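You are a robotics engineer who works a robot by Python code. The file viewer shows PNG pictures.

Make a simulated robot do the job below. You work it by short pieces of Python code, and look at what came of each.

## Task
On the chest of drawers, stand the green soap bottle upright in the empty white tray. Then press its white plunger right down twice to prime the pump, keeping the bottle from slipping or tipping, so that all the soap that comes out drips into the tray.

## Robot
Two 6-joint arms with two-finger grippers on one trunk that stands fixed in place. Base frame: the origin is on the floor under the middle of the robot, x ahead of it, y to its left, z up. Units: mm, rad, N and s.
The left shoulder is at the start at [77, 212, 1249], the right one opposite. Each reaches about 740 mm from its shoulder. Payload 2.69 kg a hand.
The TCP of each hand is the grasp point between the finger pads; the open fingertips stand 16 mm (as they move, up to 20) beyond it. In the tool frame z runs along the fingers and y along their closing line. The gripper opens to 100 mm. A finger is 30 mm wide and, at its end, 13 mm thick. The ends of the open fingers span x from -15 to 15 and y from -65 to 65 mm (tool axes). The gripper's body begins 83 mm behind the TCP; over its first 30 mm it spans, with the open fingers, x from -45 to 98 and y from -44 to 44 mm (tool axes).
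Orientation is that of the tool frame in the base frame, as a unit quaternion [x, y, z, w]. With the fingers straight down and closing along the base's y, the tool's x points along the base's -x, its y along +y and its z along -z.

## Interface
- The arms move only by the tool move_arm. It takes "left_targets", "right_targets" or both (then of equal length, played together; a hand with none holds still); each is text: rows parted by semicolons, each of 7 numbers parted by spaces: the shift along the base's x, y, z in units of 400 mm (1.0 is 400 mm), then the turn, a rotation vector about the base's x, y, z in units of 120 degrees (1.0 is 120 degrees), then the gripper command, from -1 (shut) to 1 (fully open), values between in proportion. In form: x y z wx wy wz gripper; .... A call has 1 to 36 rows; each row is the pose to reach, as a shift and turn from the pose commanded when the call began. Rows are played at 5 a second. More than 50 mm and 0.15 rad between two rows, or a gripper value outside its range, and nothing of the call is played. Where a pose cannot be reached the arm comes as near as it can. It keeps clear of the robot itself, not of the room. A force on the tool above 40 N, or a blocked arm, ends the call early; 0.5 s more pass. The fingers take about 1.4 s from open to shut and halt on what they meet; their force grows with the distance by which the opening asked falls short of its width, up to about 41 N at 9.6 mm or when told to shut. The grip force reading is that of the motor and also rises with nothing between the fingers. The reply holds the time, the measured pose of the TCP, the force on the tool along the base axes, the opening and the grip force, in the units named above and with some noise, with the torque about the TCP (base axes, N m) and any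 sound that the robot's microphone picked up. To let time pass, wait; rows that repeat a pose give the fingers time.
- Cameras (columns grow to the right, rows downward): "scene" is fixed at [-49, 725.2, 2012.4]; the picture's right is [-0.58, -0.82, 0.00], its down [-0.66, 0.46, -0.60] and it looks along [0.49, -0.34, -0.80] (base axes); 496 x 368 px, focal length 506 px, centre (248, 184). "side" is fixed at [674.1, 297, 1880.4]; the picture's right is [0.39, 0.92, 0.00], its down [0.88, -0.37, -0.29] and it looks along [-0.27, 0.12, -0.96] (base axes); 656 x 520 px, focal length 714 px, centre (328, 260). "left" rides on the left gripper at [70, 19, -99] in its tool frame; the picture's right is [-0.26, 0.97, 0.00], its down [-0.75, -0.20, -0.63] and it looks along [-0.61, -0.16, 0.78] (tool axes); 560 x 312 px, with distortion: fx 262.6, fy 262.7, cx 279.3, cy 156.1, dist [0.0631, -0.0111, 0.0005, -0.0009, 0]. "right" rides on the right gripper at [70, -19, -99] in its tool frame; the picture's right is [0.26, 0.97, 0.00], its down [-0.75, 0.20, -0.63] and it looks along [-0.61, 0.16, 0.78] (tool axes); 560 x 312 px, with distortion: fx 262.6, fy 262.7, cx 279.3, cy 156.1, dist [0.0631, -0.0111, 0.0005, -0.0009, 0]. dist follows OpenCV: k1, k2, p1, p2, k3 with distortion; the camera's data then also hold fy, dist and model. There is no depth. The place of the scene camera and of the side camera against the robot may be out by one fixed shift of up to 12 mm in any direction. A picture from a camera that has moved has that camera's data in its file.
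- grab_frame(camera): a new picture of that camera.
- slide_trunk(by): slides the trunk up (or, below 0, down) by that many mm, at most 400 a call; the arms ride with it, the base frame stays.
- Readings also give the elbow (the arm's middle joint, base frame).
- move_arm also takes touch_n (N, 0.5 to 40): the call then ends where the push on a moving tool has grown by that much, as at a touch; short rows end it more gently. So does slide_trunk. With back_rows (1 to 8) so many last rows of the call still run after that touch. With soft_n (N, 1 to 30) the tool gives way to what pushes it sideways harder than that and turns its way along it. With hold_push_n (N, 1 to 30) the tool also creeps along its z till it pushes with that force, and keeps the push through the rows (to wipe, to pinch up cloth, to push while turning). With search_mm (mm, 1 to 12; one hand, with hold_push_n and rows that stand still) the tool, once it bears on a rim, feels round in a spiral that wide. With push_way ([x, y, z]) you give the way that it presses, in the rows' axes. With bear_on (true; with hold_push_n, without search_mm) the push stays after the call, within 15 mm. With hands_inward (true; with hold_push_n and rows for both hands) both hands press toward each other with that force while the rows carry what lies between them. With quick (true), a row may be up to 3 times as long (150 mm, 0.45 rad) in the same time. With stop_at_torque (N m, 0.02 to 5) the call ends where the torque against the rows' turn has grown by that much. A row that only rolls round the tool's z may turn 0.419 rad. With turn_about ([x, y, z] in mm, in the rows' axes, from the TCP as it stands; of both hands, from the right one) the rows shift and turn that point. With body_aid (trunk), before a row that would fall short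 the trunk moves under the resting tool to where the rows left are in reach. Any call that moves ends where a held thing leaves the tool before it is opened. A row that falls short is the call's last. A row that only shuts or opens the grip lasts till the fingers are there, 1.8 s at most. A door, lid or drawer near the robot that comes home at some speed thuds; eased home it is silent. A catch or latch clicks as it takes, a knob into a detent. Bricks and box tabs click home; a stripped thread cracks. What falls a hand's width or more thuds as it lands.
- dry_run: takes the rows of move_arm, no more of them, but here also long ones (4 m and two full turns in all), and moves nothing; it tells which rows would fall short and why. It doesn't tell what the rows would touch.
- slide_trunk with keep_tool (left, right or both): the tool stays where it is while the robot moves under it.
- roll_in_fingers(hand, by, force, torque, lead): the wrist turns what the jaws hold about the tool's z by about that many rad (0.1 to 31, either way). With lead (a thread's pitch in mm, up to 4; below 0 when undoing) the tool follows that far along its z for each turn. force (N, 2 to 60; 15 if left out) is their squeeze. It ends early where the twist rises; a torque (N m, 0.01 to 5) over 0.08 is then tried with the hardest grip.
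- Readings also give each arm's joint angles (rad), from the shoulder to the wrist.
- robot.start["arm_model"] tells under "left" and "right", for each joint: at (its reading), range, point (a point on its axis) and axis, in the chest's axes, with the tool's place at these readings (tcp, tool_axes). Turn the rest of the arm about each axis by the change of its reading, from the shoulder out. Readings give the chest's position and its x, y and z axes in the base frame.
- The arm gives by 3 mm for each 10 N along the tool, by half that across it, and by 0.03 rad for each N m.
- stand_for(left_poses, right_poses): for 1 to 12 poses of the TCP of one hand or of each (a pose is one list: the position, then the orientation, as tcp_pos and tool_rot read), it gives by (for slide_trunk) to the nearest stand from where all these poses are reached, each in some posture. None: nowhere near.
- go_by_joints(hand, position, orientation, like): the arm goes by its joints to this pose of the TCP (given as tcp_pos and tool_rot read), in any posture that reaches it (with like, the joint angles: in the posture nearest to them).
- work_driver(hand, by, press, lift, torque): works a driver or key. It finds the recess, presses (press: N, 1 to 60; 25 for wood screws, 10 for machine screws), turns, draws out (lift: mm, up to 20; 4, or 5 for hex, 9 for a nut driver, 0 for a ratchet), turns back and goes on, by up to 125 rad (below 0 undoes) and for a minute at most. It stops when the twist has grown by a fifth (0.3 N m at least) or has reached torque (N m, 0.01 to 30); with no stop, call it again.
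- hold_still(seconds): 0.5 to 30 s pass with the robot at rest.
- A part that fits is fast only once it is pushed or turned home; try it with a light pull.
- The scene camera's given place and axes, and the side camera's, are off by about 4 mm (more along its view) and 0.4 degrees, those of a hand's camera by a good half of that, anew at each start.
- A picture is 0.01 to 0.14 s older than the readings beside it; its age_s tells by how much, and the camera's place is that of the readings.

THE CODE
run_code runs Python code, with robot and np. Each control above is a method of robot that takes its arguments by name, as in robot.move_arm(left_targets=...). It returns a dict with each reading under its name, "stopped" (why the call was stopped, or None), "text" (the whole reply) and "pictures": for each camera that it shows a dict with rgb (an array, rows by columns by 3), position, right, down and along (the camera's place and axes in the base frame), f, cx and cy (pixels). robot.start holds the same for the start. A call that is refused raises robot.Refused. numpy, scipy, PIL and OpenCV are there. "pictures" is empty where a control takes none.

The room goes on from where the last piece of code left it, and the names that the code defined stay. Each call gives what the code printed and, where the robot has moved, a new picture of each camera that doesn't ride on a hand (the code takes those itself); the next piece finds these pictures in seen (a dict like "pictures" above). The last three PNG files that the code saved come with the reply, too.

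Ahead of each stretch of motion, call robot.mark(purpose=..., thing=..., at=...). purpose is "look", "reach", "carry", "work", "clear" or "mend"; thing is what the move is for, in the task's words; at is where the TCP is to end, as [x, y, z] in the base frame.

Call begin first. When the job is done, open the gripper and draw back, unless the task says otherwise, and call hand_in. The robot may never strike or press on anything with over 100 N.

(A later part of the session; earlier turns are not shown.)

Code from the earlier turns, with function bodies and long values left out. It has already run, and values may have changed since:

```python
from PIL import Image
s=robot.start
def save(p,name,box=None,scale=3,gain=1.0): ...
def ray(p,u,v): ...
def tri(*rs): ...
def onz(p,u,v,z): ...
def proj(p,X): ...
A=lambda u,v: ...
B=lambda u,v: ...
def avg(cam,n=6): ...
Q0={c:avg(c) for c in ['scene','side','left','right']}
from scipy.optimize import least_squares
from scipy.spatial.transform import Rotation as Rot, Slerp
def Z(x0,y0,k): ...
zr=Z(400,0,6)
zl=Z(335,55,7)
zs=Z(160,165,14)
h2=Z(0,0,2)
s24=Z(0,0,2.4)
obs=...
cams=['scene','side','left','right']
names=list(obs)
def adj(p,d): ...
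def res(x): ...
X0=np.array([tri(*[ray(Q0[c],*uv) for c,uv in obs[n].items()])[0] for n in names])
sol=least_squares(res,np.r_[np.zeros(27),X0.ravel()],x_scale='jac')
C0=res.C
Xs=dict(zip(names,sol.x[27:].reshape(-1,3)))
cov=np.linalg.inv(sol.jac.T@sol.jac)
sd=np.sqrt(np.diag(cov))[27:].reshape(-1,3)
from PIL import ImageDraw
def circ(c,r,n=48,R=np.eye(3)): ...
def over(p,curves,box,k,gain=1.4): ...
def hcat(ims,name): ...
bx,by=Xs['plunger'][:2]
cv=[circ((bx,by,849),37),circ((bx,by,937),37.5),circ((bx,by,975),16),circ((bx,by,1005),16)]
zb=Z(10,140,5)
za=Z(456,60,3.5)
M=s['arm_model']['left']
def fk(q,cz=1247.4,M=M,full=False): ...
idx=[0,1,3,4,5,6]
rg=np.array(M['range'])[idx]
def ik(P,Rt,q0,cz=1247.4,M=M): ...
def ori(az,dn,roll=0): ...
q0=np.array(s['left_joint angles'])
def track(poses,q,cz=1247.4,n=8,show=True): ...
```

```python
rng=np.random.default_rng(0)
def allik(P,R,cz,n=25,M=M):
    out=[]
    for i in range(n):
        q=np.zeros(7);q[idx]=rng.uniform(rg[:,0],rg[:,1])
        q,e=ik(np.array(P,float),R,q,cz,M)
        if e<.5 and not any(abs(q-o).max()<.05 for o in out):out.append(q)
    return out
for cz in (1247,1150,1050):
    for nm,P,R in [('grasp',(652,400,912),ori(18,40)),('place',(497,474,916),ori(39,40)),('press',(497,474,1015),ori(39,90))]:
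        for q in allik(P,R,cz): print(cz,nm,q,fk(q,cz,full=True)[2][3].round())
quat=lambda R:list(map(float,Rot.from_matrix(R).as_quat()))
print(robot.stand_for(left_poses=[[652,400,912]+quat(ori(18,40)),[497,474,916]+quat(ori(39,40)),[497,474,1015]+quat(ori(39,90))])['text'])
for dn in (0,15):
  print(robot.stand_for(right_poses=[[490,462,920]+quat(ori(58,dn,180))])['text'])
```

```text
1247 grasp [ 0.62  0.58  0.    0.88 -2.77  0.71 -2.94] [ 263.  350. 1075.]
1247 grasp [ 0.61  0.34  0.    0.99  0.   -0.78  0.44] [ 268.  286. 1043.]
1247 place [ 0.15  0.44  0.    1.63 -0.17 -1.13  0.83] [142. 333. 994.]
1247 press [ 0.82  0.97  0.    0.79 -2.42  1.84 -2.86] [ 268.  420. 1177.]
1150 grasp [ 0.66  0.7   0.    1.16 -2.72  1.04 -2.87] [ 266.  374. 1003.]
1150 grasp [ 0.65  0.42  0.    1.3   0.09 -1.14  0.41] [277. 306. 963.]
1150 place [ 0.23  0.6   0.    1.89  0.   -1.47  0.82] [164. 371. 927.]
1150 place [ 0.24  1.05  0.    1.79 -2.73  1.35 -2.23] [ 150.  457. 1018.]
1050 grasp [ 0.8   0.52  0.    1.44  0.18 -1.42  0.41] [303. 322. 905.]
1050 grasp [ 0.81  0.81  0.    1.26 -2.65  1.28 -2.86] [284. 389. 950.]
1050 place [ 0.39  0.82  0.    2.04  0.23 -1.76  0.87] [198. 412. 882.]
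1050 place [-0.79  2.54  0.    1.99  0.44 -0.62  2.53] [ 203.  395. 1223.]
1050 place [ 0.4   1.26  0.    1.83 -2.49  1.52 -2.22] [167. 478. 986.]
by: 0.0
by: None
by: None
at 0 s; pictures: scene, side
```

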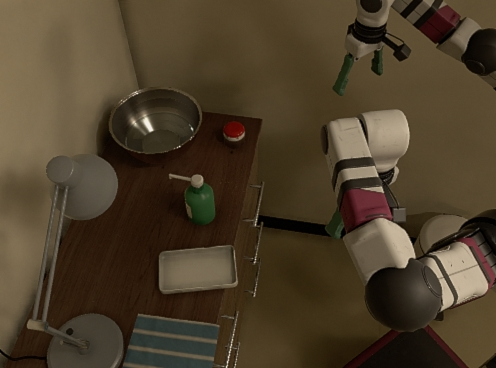

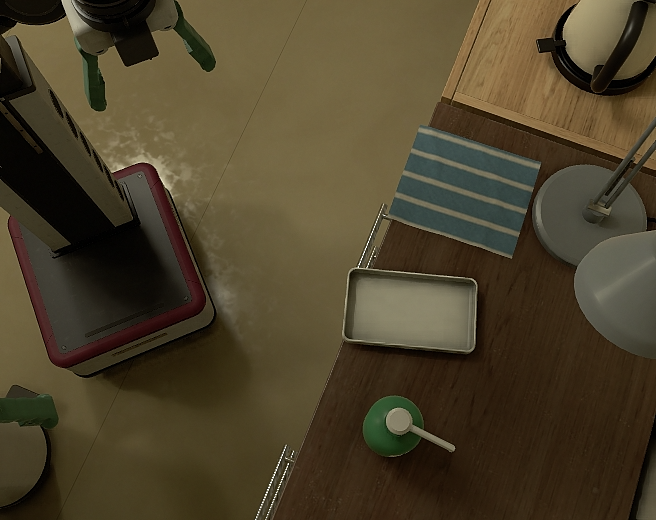

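```python
T=np.array([Xs[k] for k in('t1','t2','t3','t4')]);tc=T.mean(0);tu=(T[1]-T[0]+T[2]-T[3]);tu[2]=0;tu/=np.linalg.norm(tu);tv=np.array([-tu[1],tu[0],0])
sp=Xs['tip']-Xs['plunger']
print('tray',tc,np.degrees(np.arctan2(tu[1],tu[0])),(T-tc)@tu,(T-tc)@tv,'spout',np.hypot(*sp[:2]),np.degrees(np.arctan2(sp[1],sp[0])))
e1=onz(C0['side'],*B(0,800),848);e2=onz(C0['side'],*B(318,0),848);en=np.cross(e2-e1,[0,0,1]);en/=np.linalg.norm(en)
print('edge',e1,e2,en,[( (tc-k*tu-e1)@en) for k in (0,25,35)],(T-e1)@en)
G=np.array([652,400,916.]);Pl=tc-28*tu;Pl[2]=920
def margin(q):return min((q[idx]-rg[:,0]).min(),(rg[:,1]-q[idx]).min())
for cz in (1247,1200):
 for dn in (35,42,50):
  for az in (0,8,16,24,32):
    R1=ori(az,dn);R2=ori(az+21,dn)
    q,e=ik(G,R1,[.62,.58,0,.88,-2.7,.71,-2.9],cz);qs=[q];es=[e]
    qp,e=ik(G-100*R1[:,2],R1,q,cz);qs.append(qp);es.append(e)
    for P,R in [(G+[0,0,50],R1),(Pl+[0,0,50],R2),(Pl,R2),(Pl+[0,0,130],ori(az+21,90))]:
        q,e=ik(P,R,q,cz);qs.append(q);es.append(e)
    print(cz,dn,az,'err',np.round(es,1),'marg',np.array([margin(q) for q in qs]))
```

```text
tray [511.35 499.42 868.55] 61.1912420425307 [-91.8   91.69  91.4  -91.29] [-51.33 -51.53  51.53  51.33] spout 70.95766152645892 39.78802166198778
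edge [576.   328.33 848.  ] [393.17 512.   848.  ] [ 0.71  0.71 -0.  ] [np.float64(74.88062507123637), np.float64(50.88823507313752), np.float64(41.29127907389806)] [  1.21 177.36 148.11 -27.16]
1247 35 0 err [65.4 23.4 56.1  0.   0.  26.3] marg [0.   0.   0.   0.27 0.19 0.  ]
1247 35 8 err [30.5  0.  21.8  0.   0.1  4.9] marg [0.   0.11 0.   0.1  0.   0.  ]
1247 35 16 err [ 0.   0.   0.   5.8 21.6  0. ] marg [0.03 0.08 0.09 0.   0.   0.09]
1247 35 24 err [17.3 20.1 13.2 24.8 41.4  0. ] marg [0.   0.   0.   0.   0.   0.09]
1247 35 32 err [45.8 50.1 41.2 42.8 59.8  0. ] marg [0.   0.   0.   0.   0.   0.09]
1247 42 0 err [70.1 28.2 61.4  0.   0.  26.3] marg [0.   0.   0.   0.4  0.32 0.  ]
1247 42 8 err [35.9  0.  27.8  0.   0.   4.9] marg [0.   0.06 0.   0.25 0.15 0.  ]
1247 42 16 err [2.8 0.  0.  0.  0.  0. ] marg [0.   0.18 0.04 0.11 0.01 0.09]
1247 42 24 err [ 5.7  2.   1.   1.7 17.7  0. ] marg [0.   0.   0.   0.   0.   0.09]
1247 42 32 err [31.8 30.1 26.8 19.4 35.3  0. ] marg [0.   0.   0.   0.   0.   0.09]
1247 50 0 err [77.2 37.6 69.4  0.   0.  26.3] marg [0.   0.   0.   0.29 0.22 0.  ]
1247 50 8 err [43.9  2.6 36.7  0.   0.   4.9] marg [0.   0.   0.   0.38 0.29 0.  ]
1247 50 16 err [11.9  0.   4.9  0.   0.   0. ] marg [0.   0.17 0.   0.26 0.16 0.09]
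1247 50 24 err [0. 0. 0. 0. 0. 0.] marg [0.04 0.09 0.07 0.14 0.05 0.09]
1247 50 32 err [16.4  9.9 11.8  0.   8.8  0. ] marg [0.   0.   0.   0.04 0.   0.09]
1200 35 0 err [56.6 12.7 48.   0.   0.  28.8] marg [0.   0.   0.   0.36 0.26 0.  ]
1200 35 8 err [22.3  0.  14.6  0.   0.   7.7] marg [0.   0.18 0.   0.21 0.09 0.  ]
1200 35 16 err [0.  0.  0.  0.  6.9 0.7] marg [0.09 0.15 0.13 0.07 0.   0.  ]
1200 35 24 err [13.5  8.9  6.8  8.  25.8  0.7] marg [0. 0. 0. 0. 0. 0.]
1200 35 32 err [41.6 38.7 34.4 26.4 43.9  0.7] marg [0. 0. 0. 0. 0. 0.]
1200 42 0 err [61.9 19.1 54.2  0.   0.  28.8] marg [0.   0.   0.   0.46 0.4  0.  ]
1200 42 8 err [28.3  0.  21.5  0.   0.   7.7] marg [0.   0.11 0.   0.35 0.24 0.  ]
1200 42 16 err [0.  0.  0.  0.  0.  0.7] marg [0.03 0.24 0.07 0.22 0.11 0.  ]
1200 42 24 err [1.3 0.  0.  0.  2.7 0.7] marg [0.   0.05 0.03 0.09 0.   0.  ]
1200 42 32 err [27.2 19.7 20.4  4.5 20.4  0.7] marg [0. 0. 0. 0. 0. 0.]
1200 50 0 err [69.8 30.4 63.1  0.   0.  28.8] marg [0.   0.   0.   0.34 0.29 0.  ]
1200 50 8 err [37.1  0.  31.4  0.   0.   7.7] marg [0.   0.02 0.   0.47 0.37 0.  ]
1200 50 16 err [5.2 0.  0.2 0.  0.  0.7] marg [0.   0.2  0.   0.35 0.25 0.  ]
1200 50 24 err [0.  0.  0.  0.  0.  0.7] marg [0.07 0.15 0.09 0.24 0.14 0.  ]
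1200 50 32 err [12.1  1.3  6.4  0.   0.   0.7] marg [0.   0.   0.   0.12 0.03 0.  ]
at 0 s; pictures: none, as the robot has not moved
```

```python
G=np.array([652,400,920.]);Pl=tc-28*tu;Pl[2]=924
best=[]
for cz in (1247,):
 for dn in (38,41,44,47):
  for az in (16,18,20,22):
   for turn in (12,17,21):
    R1=ori(az,dn);R2=ori(az+turn,dn)
    q,e=ik(G,R1,[.62,.58,0,.88,-2.7,.71,-2.9],cz);qs=[q];es=[e]
    qp,e=ik(G-120*R1[:,2],R1,q,cz);qs.append(qp);es.append(e)
    for P,R in [(G+[0,0,50],R1),(Pl+[0,0,50],R2),(Pl,R2)]:
        q,e=ik(P,R,q,cz);qs.append(q);es.append(e)
    m=np.array([margin(q) for q in qs]);best.append((m.min(),cz,dn,az,turn,m))
for b in sorted(best,key=lambda b:-b[0])[:12]:print(b)
R1=ori(18,41);qp,e=ik(G-130*R1[:,2],R1,[.62,.58,0,.88,-2.7,.71,-2.9]);print(qp,e)
for t in np.linspace(0,1,11):
    P,R,pts=fk(q0+(qp-q0)*t,full=True);print(P.round(),R[:,2],pts[3].round(),pts[5].round())
def rows(P0_,R0_,poses,g):
    out=[]
    gs=g if np.ndim(g) else [g]*len(poses)
    for (P,R),gi in zip(poses,gs):
        out.append(' '.join('%.6f'%x for x in np.r_[(np.array(P)-P0_)/400,Rot.from_matrix(R@R0_.T).as_rotvec()/np.radians(120),gi]))
    return '; '.join(out)
Pc=np.array(s['left_tcp_pos']);Rc=Rot.from_quat(s['left_tool_rot']).as_matrix()
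print(robot.dry_run(left_targets=rows(Pc,Rc,[(G-130*R1[:,2],R1),(G,R1)],1))['text'])
print(robot.dry_run(left_targets=rows(Pc,Rc,[fk(q0+(qp-q0)*t) for t in np.linspace(0,1,21)[1:]]+[(G,R1)],1))['text'])
```

```text
(np.float64(0.07898281083422765), 1247, 44, 20, 12, array([0.08, 0.13, 0.1 , 0.24, 0.14]))
(np.float64(0.06061497218987233), 1247, 47, 20, 12, array([0.06, 0.17, 0.1 , 0.29, 0.2 ]))
(np.float64(0.06061497218987233), 1247, 47, 20, 17, array([0.06, 0.17, 0.1 , 0.21, 0.12]))
(np.float64(0.059891720328248965), 1247, 47, 22, 12, array([0.06, 0.13, 0.08, 0.26, 0.16]))
(np.float64(0.059891720328248965), 1247, 47, 22, 17, array([0.06, 0.13, 0.08, 0.18, 0.08]))
(np.float64(0.058539042124923224), 1247, 41, 18, 12, array([0.06, 0.14, 0.1 , 0.22, 0.12]))
(np.float64(0.057597236535936513), 1247, 44, 20, 17, array([0.08, 0.13, 0.1 , 0.16, 0.06]))
(np.float64(0.055182758772012175), 1247, 38, 18, 12, array([0.08, 0.09, 0.1 , 0.16, 0.06]))
(np.float64(0.0549812087900321), 1247, 47, 20, 21, array([0.06, 0.17, 0.1 , 0.15, 0.05]))
(np.float64(0.049825384059485334), 1247, 41, 20, 12, array([0.05, 0.09, 0.08, 0.18, 0.08]))
(np.float64(0.030665522393189093), 1247, 44, 22, 12, array([0.03, 0.09, 0.06, 0.21, 0.11]))
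(np.float64(0.03027254561878223), 1247, 44, 18, 12, array([0.03, 0.18, 0.08, 0.27, 0.18]))
[ 0.38  0.78  0.    1.72 -2.71  1.29 -2.63] 6.876560021793896e-11
[ 250.  286. 1252.] [-0.  0. -1.] [  61.  430. 1437.] [ 251.  286. 1457.]
[ 287.  310. 1233.] [ 0.12  0.   -0.99] [  76.  455. 1405.] [ 262.  310. 1436.]
[ 325.  331. 1213.] [ 0.24  0.01 -0.97] [  91.  474. 1370.] [ 276.  330. 1412.]
[ 363.  349. 1192.] [ 0.35  0.01 -0.94] [ 107.  487. 1332.] [ 292.  347. 1385.]
[ 400.  363. 1170.] [ 0.45  0.02 -0.9 ] [ 123.  493. 1293.] [ 309.  360. 1354.]
[ 435.  375. 1147.] [ 0.53  0.04 -0.85] [ 138.  494. 1253.] [ 327.  367. 1320.]
[ 467.  382. 1121.] [ 0.6   0.06 -0.8 ] [ 152.  488. 1213.] [ 345.  370. 1285.]
[ 496.  386. 1094.] [ 0.65  0.1  -0.76] [ 166.  476. 1174.] [ 363.  367. 1249.]
[ 521.  386. 1065.] [ 0.68  0.14 -0.72] [ 178.  458. 1137.] [ 381.  358. 1212.]
[ 542.  380. 1035.] [ 0.71  0.18 -0.68] [ 188.  435. 1103.] [ 397.  343. 1175.]
[ 559.  370. 1005.] [ 0.72  0.23 -0.66] [ 196.  406. 1072.] [ 412.  322. 1140.]
left hand would fall short: row 1, 2 (row 1: joint 2 at its end (1 is at the shoulder); short by 196.0 mm and 0.436 rad; another posture of the arm reaches the last pose; with body_aid the robot looks for a place from which the rows are in reach)
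every row is in reach
at 0 s; pictures: scene, side
```

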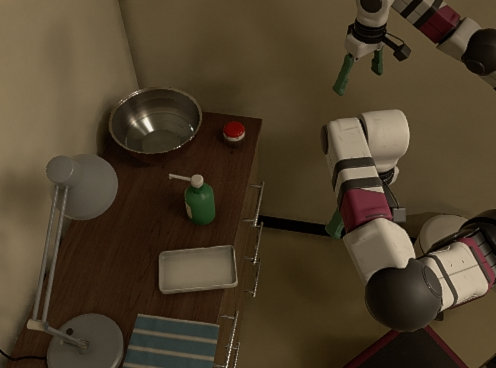

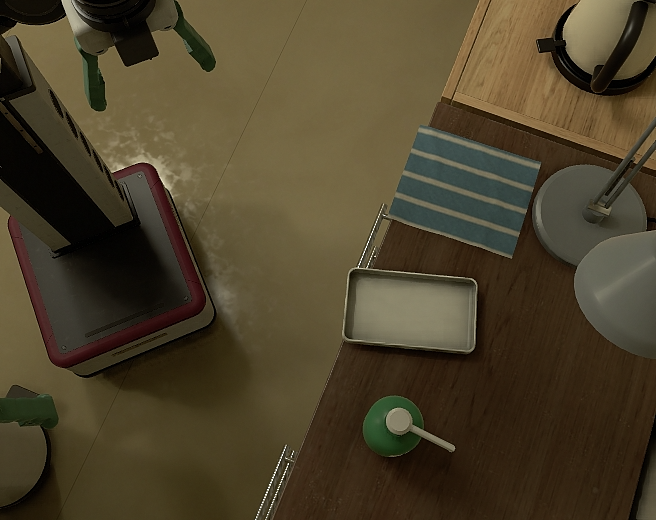

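```python
for dn in (38,42):
 for az in (12,15,17,19,22):
    R1=ori(az,dn);R2=ori(az+20,dn);qp,e=ik(G-130*R1[:,2],R1,[.62,.58,0,.88,-2.7,.71,-2.9])
    seq=[fk(q0+(qp-q0)*t) for t in np.linspace(0,1,21)[1:]]+[(G,R1),(G+[0,0,50],R1),(Pl+[0,0,50],R2),(Pl-[0,0,3],R2),(Pl+[0,0,60],ori(az+22,50)),(Pl+[0,0,125],ori(42,70)),(Pl+[0,0,125],ori(45,90)),(Pl+[0,0,80],ori(45,90))]
    print(dn,az,round(e,1),robot.dry_run(left_targets=rows(Pc,Rc,seq,1))['text'])
```

```text
38 12 0.0 left hand would fall short: row 21, 22 (row 21: joint 6 at its end (1 is at the shoulder); short by 27.0 mm and 0.0 rad; another posture of the arm reaches the last pose; with body_aid the robot looks for a place from which the rows are in reach)
38 15 0.0 left hand would fall short: row 24 (row 24: joint 4 at its end (1 is at the shoulder); short by 10.0 mm and 0.017 rad; another posture of the arm reaches the last pose; with body_aid the robot looks for a place from which the rows are in reach)
38 17 0.0 left hand would fall short: row 24 (row 24: joint 4 at its end (1 is at the shoulder); short by 27.0 mm and 0.017 rad; another posture of the arm reaches the last pose; with body_aid the robot looks for a place from which the rows are in reach)
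38 19 0.0 left hand would fall short: row 24 (row 24: joint 4 at its end (1 is at the shoulder); short by 45.0 mm and 0.0 rad; another posture of the arm reaches the last pose; with body_aid the robot looks for a place from which the rows are in reach)
38 22 0.5 left hand would fall short: row 21, 23, 24 (row 21: joint 4 at its end (1 is at the shoulder); short by 98.0 mm and 0.017 rad; another posture of the arm reaches the last pose; with body_aid the robot looks for a place from which the rows are in reach)
42 12 0.0 left hand would fall short: row 21, 22 (row 21: joint 6 at its end (1 is at the shoulder); short by 34.0 mm and 0.0 rad; another posture of the arm reaches the last pose; with body_aid the robot looks for a place from which the rows are in reach)
42 15 0.0 left hand would fall short: row 21 (row 21: joint 6 at its end (1 is at the shoulder); short by 8.0 mm and 0.0 rad; another posture of the arm reaches the last pose; with body_aid the robot looks for a place from which the rows are in reach)
42 17 0.0 every row is in reach
42 19 0.0 every row is in reach
42 22 0.0 left hand would fall short: row 24 (row 24: joint 4 at its end (1 is at the shoulder); short by 26.0 mm and 0.0 rad; another posture of the arm reaches the last pose; with body_aid the robot looks for a place from which the rows are in reach)
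at 0 s; pictures: scene, side
```

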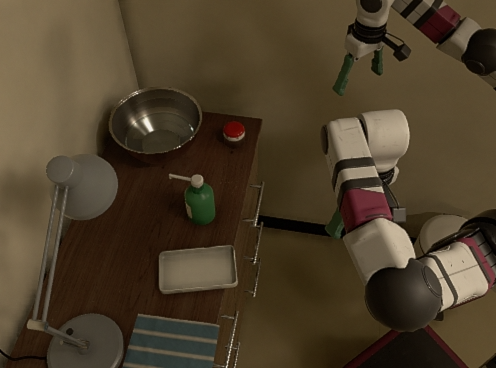

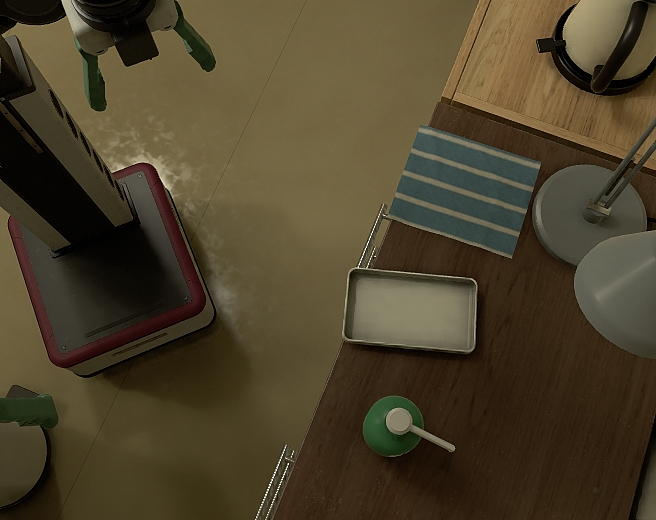

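```python
R1=ori(18,42);Ppre=G-120*R1[:,2]
qp,e=ik(Ppre,R1,[.62,.58,0,.88,-2.7,.71,-2.9])
robot.mark(purpose='reach',thing='green soap bottle',at=G.tolist())
r=robot.go_by_joints(hand='left',position=Ppre.tolist(),orientation=quat(R1),like=qp.tolist())
print(r['text'],qp,Ppre)
Q1={c:avg(c) for c in ['left','right']};r1=r
save(Q1['left'],'a.png',None,2.4,1.3);save(Q1['right'],'b.png',None,2,1.3)
```

```text
time: 3.0
left_tcp_pos: [567.7, 372.3, 999.5]
left_tool_rot: [-0.141, 0.902, 0.065, 0.403]
left_contact_force: [0.3, -0.5, 0.6]
left_wrist_torque: [0.01, 0.0, 0.01]
left_opening: 99.8
left_finger_force: 0.0
left_joint angles: [0.401, 0.768, 0.0, 1.663, -2.71, 1.269, -2.663]
left_elbow: [203.3, 404.5, 1071.8]
right_tcp_pos: [525.8, 31.9, 1238.0]
right_tool_rot: [0.0, 1.0, 0.0, 0.0]
right_contact_force: [-0.2, -0.5, 0.1]
right_wrist_torque: [0.0, 0.02, 0.02]
right_opening: 100.0
right_finger_force: 0.0
right_joint angles: [1.925, 0.058, 0.0, 0.187, -2.728, 1.997, -2.717]
right_elbow: [341.8, -102.4, 1368.9]
trunk travel left (down, up): [-806.0, 134.0]
chest position: [-0.8, 1.0, 1247.0]
chest axes: [[1.0, -0.0001, -0.0003], [0.0001, 1.0, 0.0], [0.0003, 0.0, 1.0]] [ 0.4   0.77  0.    1.66 -2.71  1.27 -2.66] [ 567.19  372.44 1000.3 ]
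at 3 s; pictures: scene, side, a.png, b.png
```

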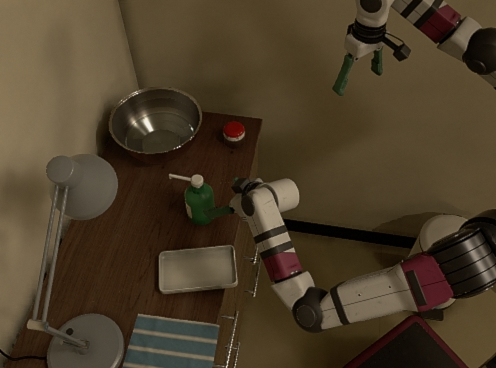

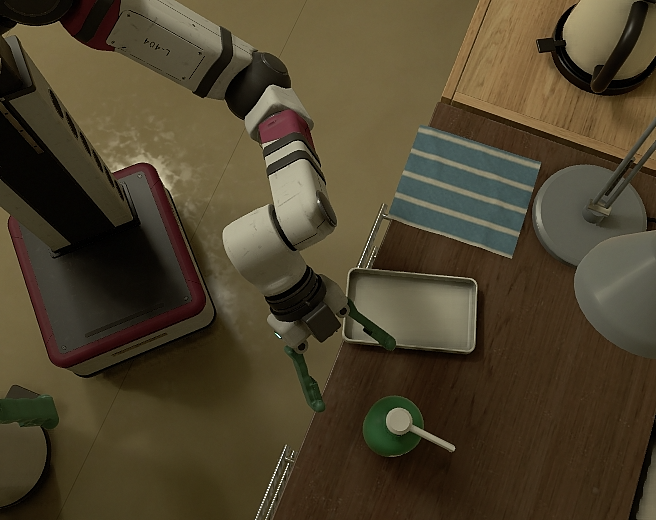

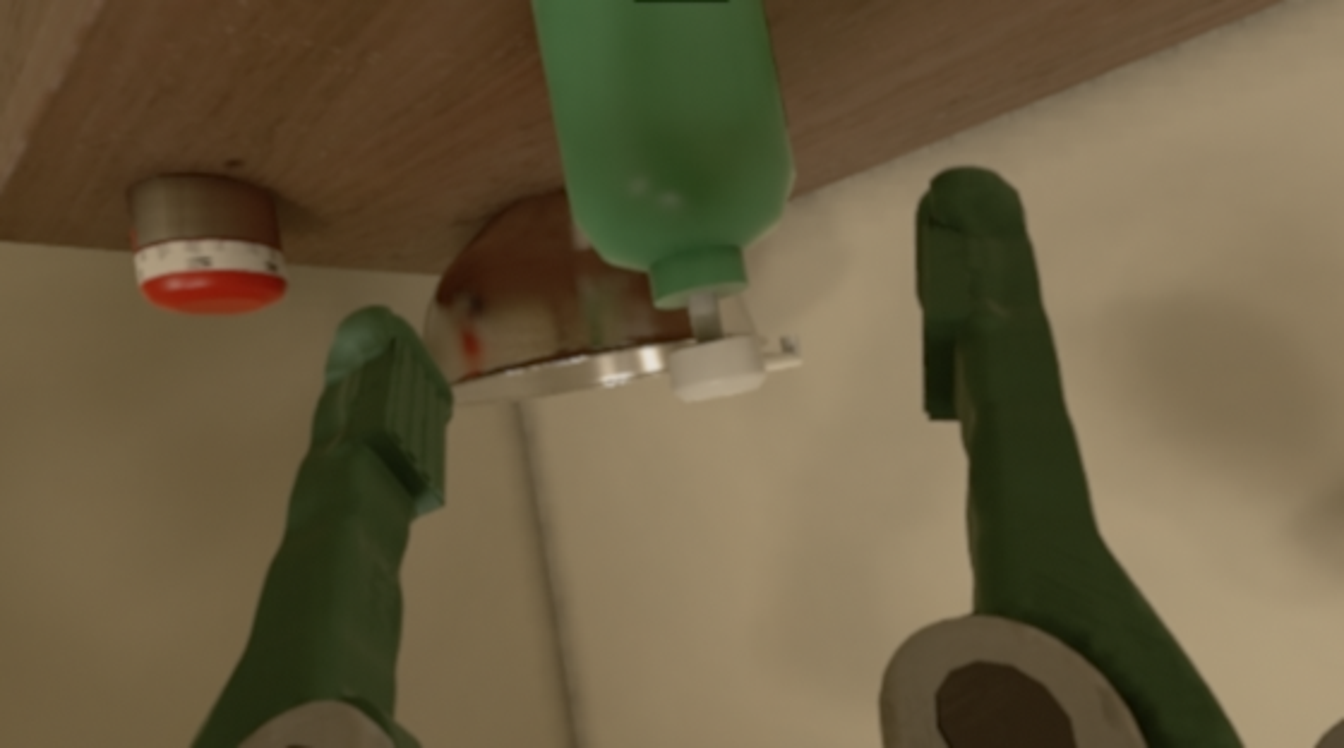

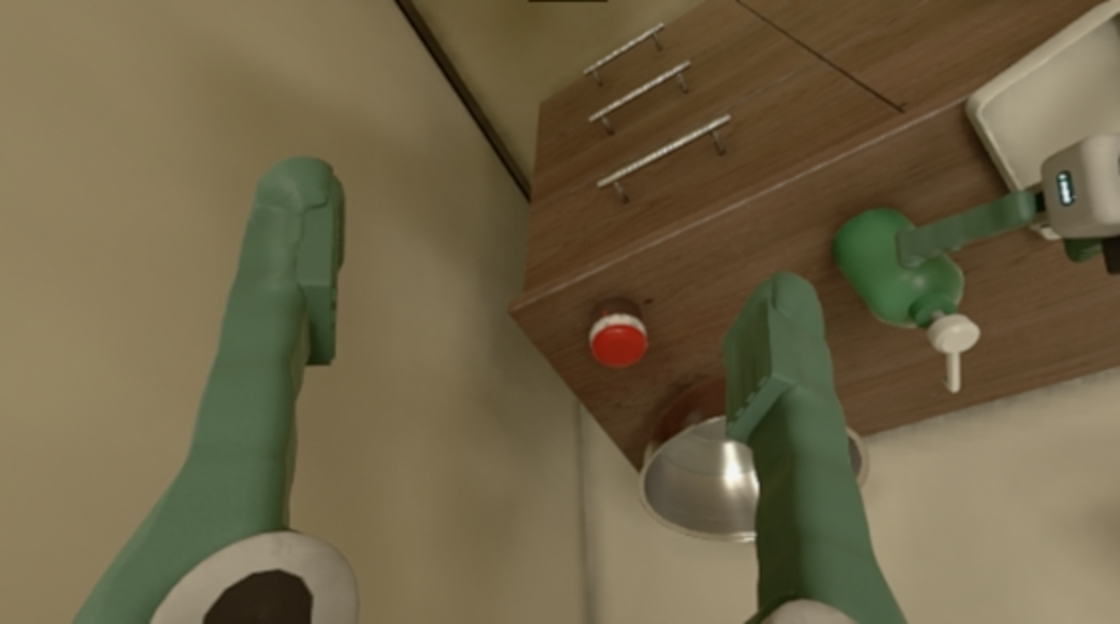

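```python
Q1['side']=avg('side');Q1['scene']=avg('scene')
def pose(r):return np.array(r['left_tcp_pos']),Rot.from_quat(r['left_tool_rot']).as_matrix()
def withimg(c,p):q=dict(c);q['rgb']=p['rgb'];return q
Pm,Rm=pose(r1)
def box(x0,x1,y0,y1,z):return np.array([[x0,y0,z],[x1,y0,z],[x1,y1,z],[x0,y1,z],[x0,y0,z]],float)
tool=[box(-15,15,50,65,16),box(-15,15,-65,-50,16),box(-45,98,-44,44,-83),box(-45,98,-44,44,-113)]
tw=[t@Rm.T+Pm for t in tool]
cv=[circ((bx,by,942),38),circ((bx,by,975),16),circ((bx,by,1007.5),13),circ((bx,by,992),16)]
over(Q1['left'],cv,(205,0,355,185),6).save('a.png')
hcat([over(withimg(C0['side'],Q1['side']),tw,(255,265,415,425),5),over(withimg(C0['right'],Q1['right']),tw,(430,50,560,160),5)],'b.png')
save(Q1['left'],'c.png',(255,90,345,180),12,1.2)
```

```text
at 3 s; pictures: a.png, b.png, c.png
```

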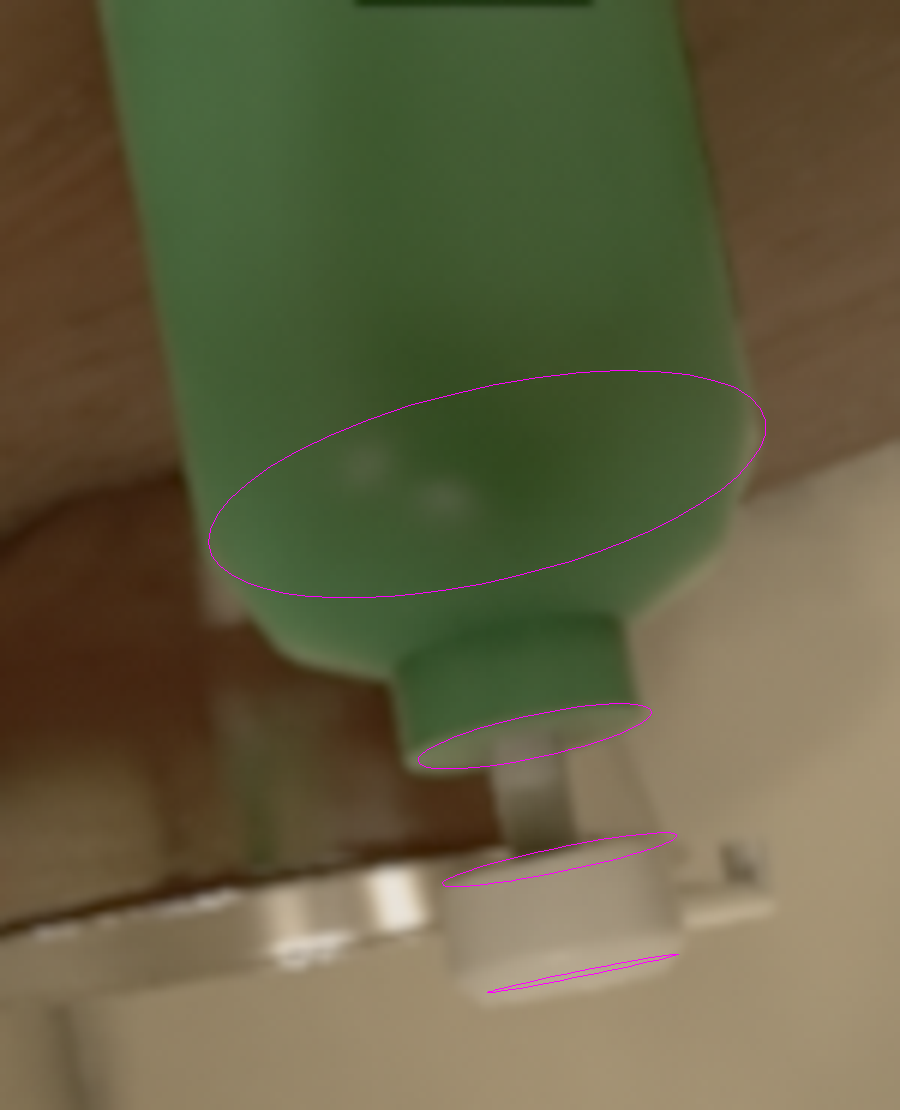

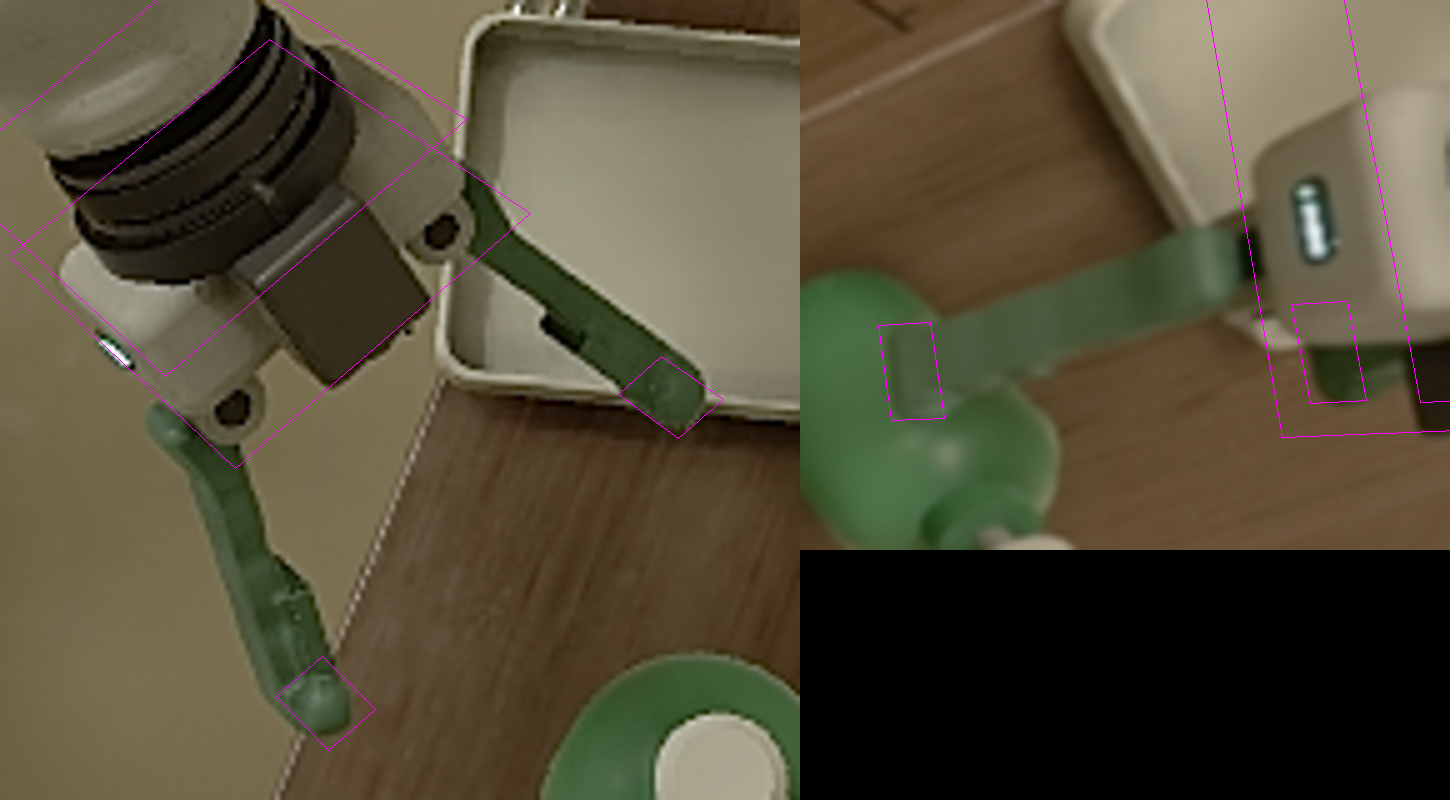

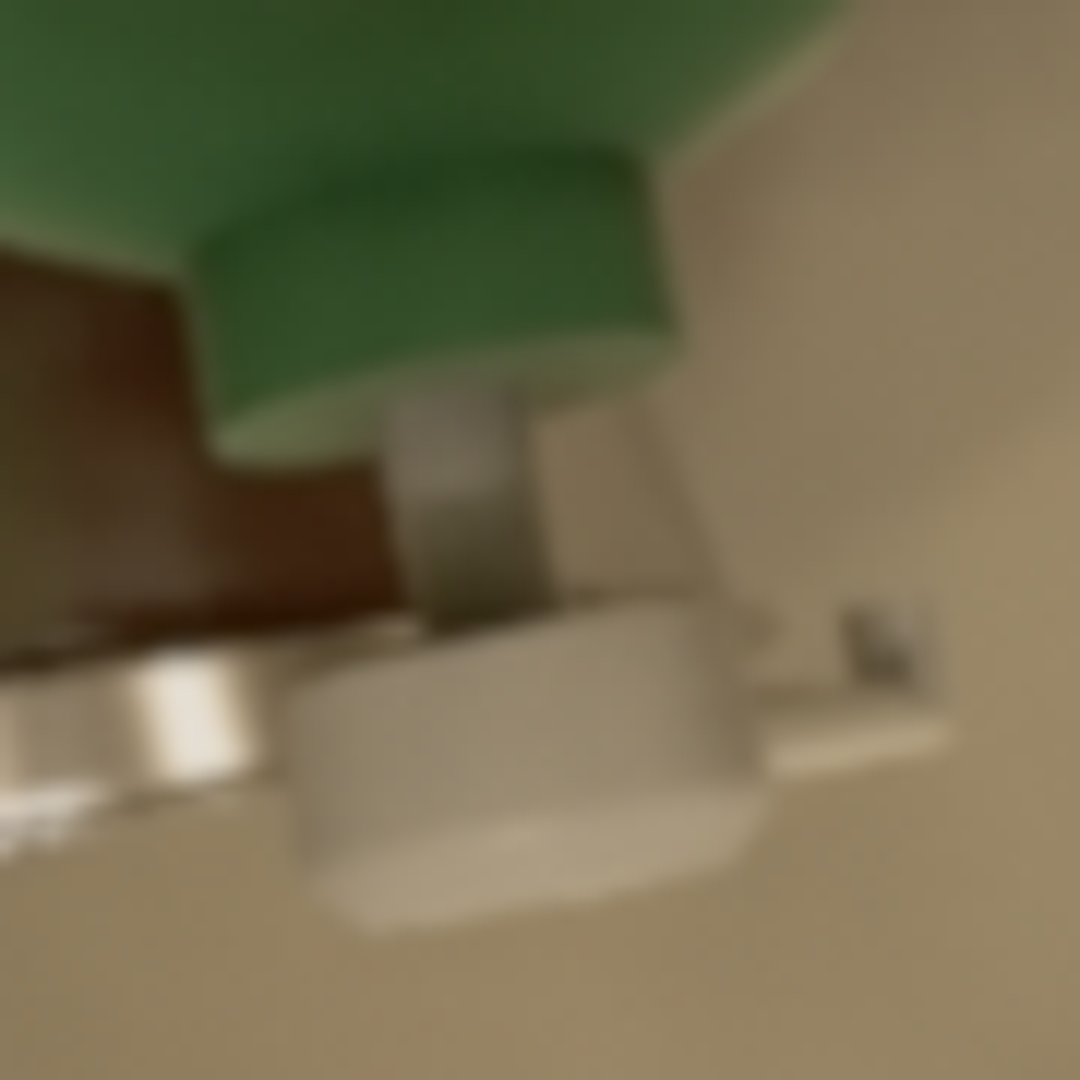

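```python
def intool(p,Pm,Rm):
    q=dict(p);q['position']=Rm.T@(p['position']-Pm)
    for k in['right','down','along']:q[k]=Rm.T@p[k]
    return q
LT=intool(Q1['left'],Pm,Rm);print(LT['position'])
def onx(p,uv,x):o,d=ray(p,*uv);return o+d*(x-o[0])/d[0]
for uv,x in [((393,338),15),((370,432),15),((453,392),-15),((443,505),-15),((925,418),-15),((917,225),-15),((925,318),15)]:print(onx(LT,s24(*uv),x))
def pad(y):return np.array([[15,y,16],[15,y,-16],[-15,y,-16],[-15,y,16],[15,y,16]],float)
hcat([over(LT,[pad(-50)],(110,115,210,235),6,1.6),over(LT,[pad(50)],(360,60,460,190),6,1.6)],'a.png')
zc=Z(255,90,12)
print(tri(ray(Q1['left'],*zc(555,897)),ray(C0['side'],*obs['plunger']['side'])))
print(tri(ray(Q1['left'],*zc(905,725)),ray(C0['side'],*obs['tip']['side'])))
for gz in (918,922,926):
    c=(circ((652,399.5,1007),15.5)-[652,399.5,gz])@R1
    print(gz,c[np.argmin(c[:,2])])
```

```text
[  71.36   19.03 -100.5 ]
[ 15.   -52.65   1.19]
[ 15.   -45.92 -26.93]
[-15.   -61.34  21.47]
[-15.   -52.17 -16.58]
[-15.    42.67 -16.93]
[-15.    60.7   50.56]
[ 15.    40.04 -27.27]
(array([ 651.94,  399.87, 1009.41]), [0.6337690590652896, 0.6337690590653974])
(array([706.39, 445.11, 999.57]), [0.4336647130160655, 0.4336647130160896])
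918 [-55.78   0.81 -71.06]
922 [-52.81   0.81 -68.38]
926 [-49.84   0.81 -65.7 ]
at 3 s; pictures: a.png
```

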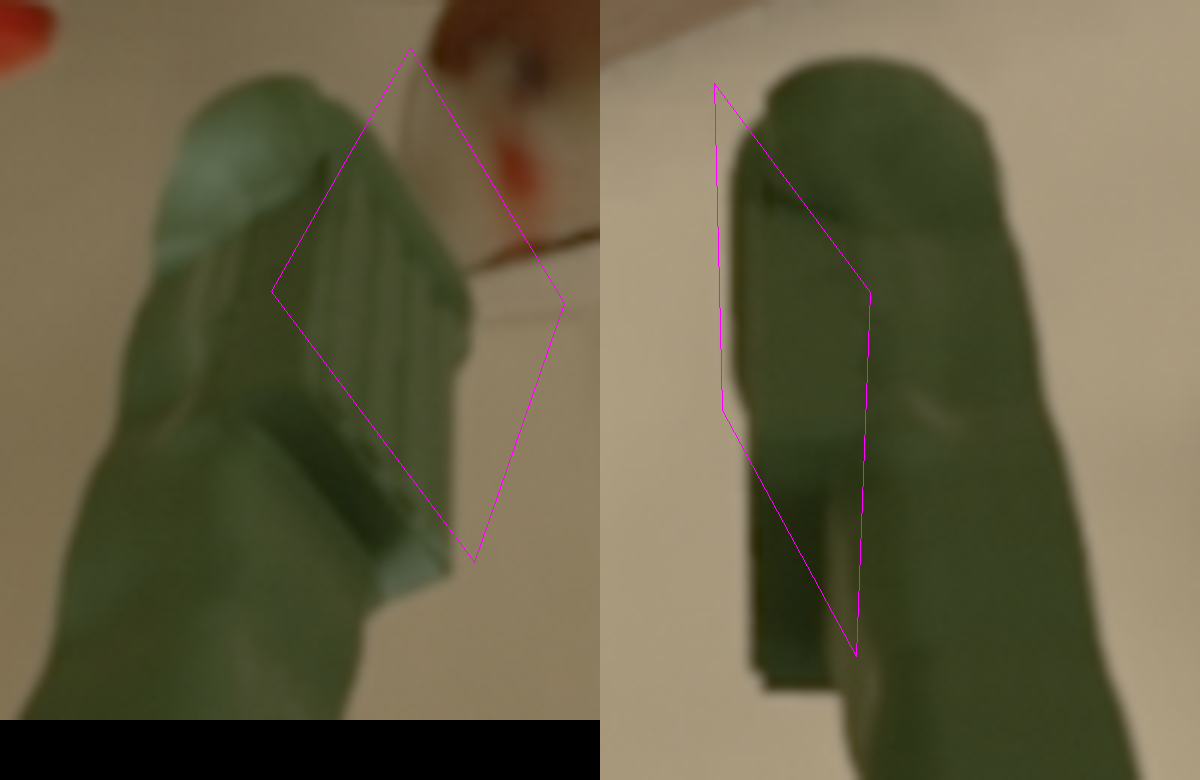

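```python
G=np.array([652,399.7,917.5])
cmdP,cmdR=Ppre.copy(),R1.copy()
def ease(n):t=np.linspace(0,1,n+1)[1:];return t*t*(3-2*t)
def line(P0_,R0_,P1,R1_,ts):
    sl=Slerp([0,1],Rot.from_matrix([R0_,R1_]));return [(P0_+(np.array(P1)-P0_)*t,sl(t).as_matrix()) for t in ts]
def brief(r):
    print('\n'.join(l for l in r['text'].split('\n') if not l.startswith(('right','chest axes','trunk'))),'| stopped:',r['stopped'])
def go(poses,g,**kw):
    global cmdP,cmdR
    r=robot.move_arm(left_targets=rows(cmdP,cmdR,poses,g),**kw)
    if r['stopped']:cmdP,cmdR=pose(r)
    else:cmdP,cmdR=np.array(poses[-1][0],float),poses[-1][1]
    brief(r);return r
robot.mark(purpose='reach',thing='green soap bottle',at=G.tolist())
ps=line(cmdP,cmdR,G,R1,ease(8))
r=go(ps+[ps[-1]],[1]*8+[0.4]);r2=r
Q2={c:avg(c,4) for c in cams}
save(Q2['left'],'a.png',None,2,1.4)
hcat([over(Q2['side'],[],(310,330,470,480),4),over(Q2['scene'],[],(160,160,280,260),6)],'b.png')
```

```text
time: 5.9
left_tcp_pos: [652.4, 400.6, 918.1]
left_tool_rot: [-0.145, 0.902, 0.066, 0.402]
left_contact_force: [0.2, 0.8, -0.4]
left_wrist_torque: [0.02, -0.02, -0.03]
left_opening: 79.8
left_finger_force: 32.0
left_joint angles: [0.635, 0.593, 0.0, 0.89, -2.758, 0.771, -2.946]
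left_elbow: [267.1, 351.5, 1080.7]
left joints allow a turn about the tool's z of: [0.0, -5.934]
chest position: [-0.8, 1.2, 1247.0] | stopped: None
at 6 s; pictures: scene, side, a.png, b.png
```

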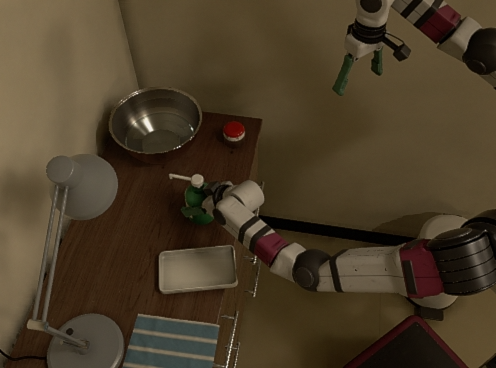

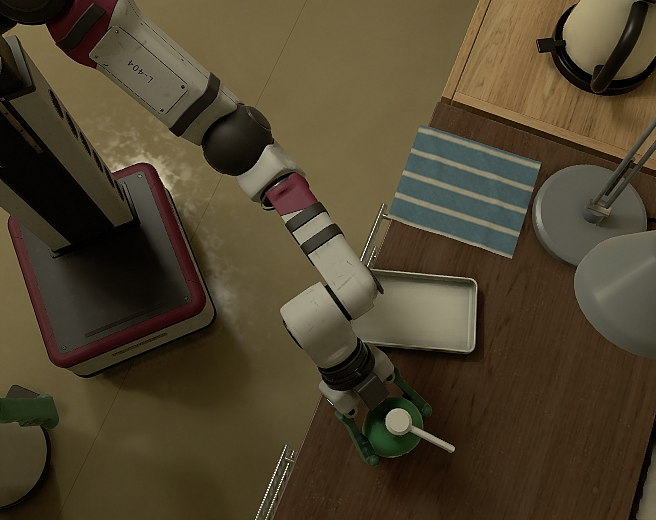

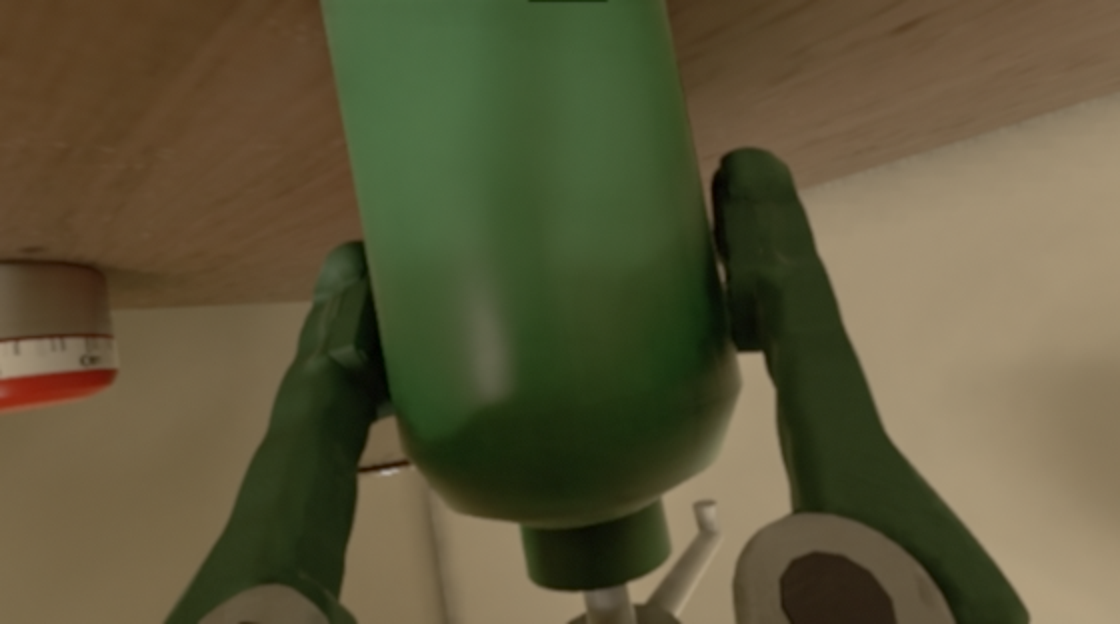

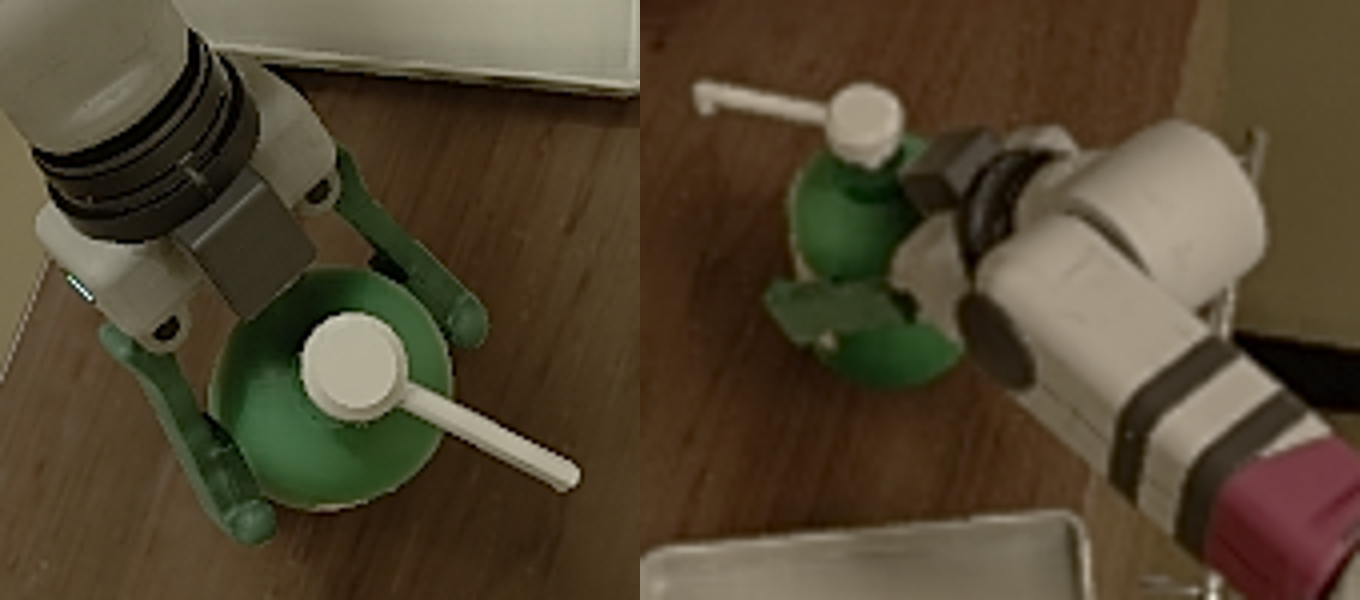

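```python
from math import comb
def bez(C,t):
    C=np.array(C,float);n=len(C)-1
    return sum(comb(n,i)*t**i*(1-t)**(n-i)*C[i] for i in range(n+1))
R2=ori(38,42);Pl=tc-28*tu;Pl[2]=G[2]+3
ctrl=[G,G+[0,0,45],G+[0,0,70],Pl+[0,0,70],Pl+[0,0,55],Pl+[0,0,32]]
ts=0.5*ease(16)+0.5*np.linspace(0,1,17)[1:]
ps=[]
for t in ts:
    P=bez(ctrl,t);f=np.linalg.norm((P-G)[:2])/np.linalg.norm((Pl-G)[:2]);ps.append((P,ori(18+20*f,42)))
print(np.array([p for p,_ in ps]).round())
d=robot.dry_run(left_targets=rows(cmdP,cmdR,ps+[(Pl-[0,0,3],R2)],.4))['text'];print(d)
if 'every row' in d:
    robot.mark(purpose='carry',thing='green soap bottle',at=Pl.tolist())
    r=go(ps,.4);r3=r
    Q3={c:avg(c,4) for c in cams}
    save(Q3['left'],'a.png',None,2,1.4)
    hcat([over(Q3['side'],[],(320,230,490,380),4),over(Q3['scene'],[],(145,200,265,310),6)],'b.png')
    save(Q3['right'],'c.png',(420,0,560,160),5,1.4)
```

```text
[[652. 400. 926.]
 [651. 400. 935.]
 [649. 401. 945.]
 [643. 404. 955.]
 [632. 409. 964.]
 [617. 417. 971.]
 [597. 426. 976.]
 [575. 437. 979.]
 [553. 448. 980.]
 [533. 458. 979.]
 [518. 465. 976.]
 [507. 470. 972.]
 [501. 473. 967.]
 [499. 474. 962.]
 [498. 475. 957.]
 [498. 475. 952.]]
every row is in reach
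time: 10.0
left_tcp_pos: [498.4, 475.6, 951.7]
left_tool_rot: [-0.298, 0.865, 0.131, 0.383]
left_contact_force: [1.0, -0.8, -3.5]
left_wrist_torque: [-0.02, -0.04, 0.02]
left_opening: 79.8
left_finger_force: 34.4
left_joint angles: [0.183, 0.925, 0.0, 1.672, -2.798, 1.216, -2.302]
left_elbow: [141.8, 439.3, 1082.3]
left joints allow a turn about the tool's z of: [0.698, -5.236]
chest position: [0.4, 0.4, 1247.2] | stopped: None
at 10 s; pictures: scene, side, a.png, b.png, c.png
```

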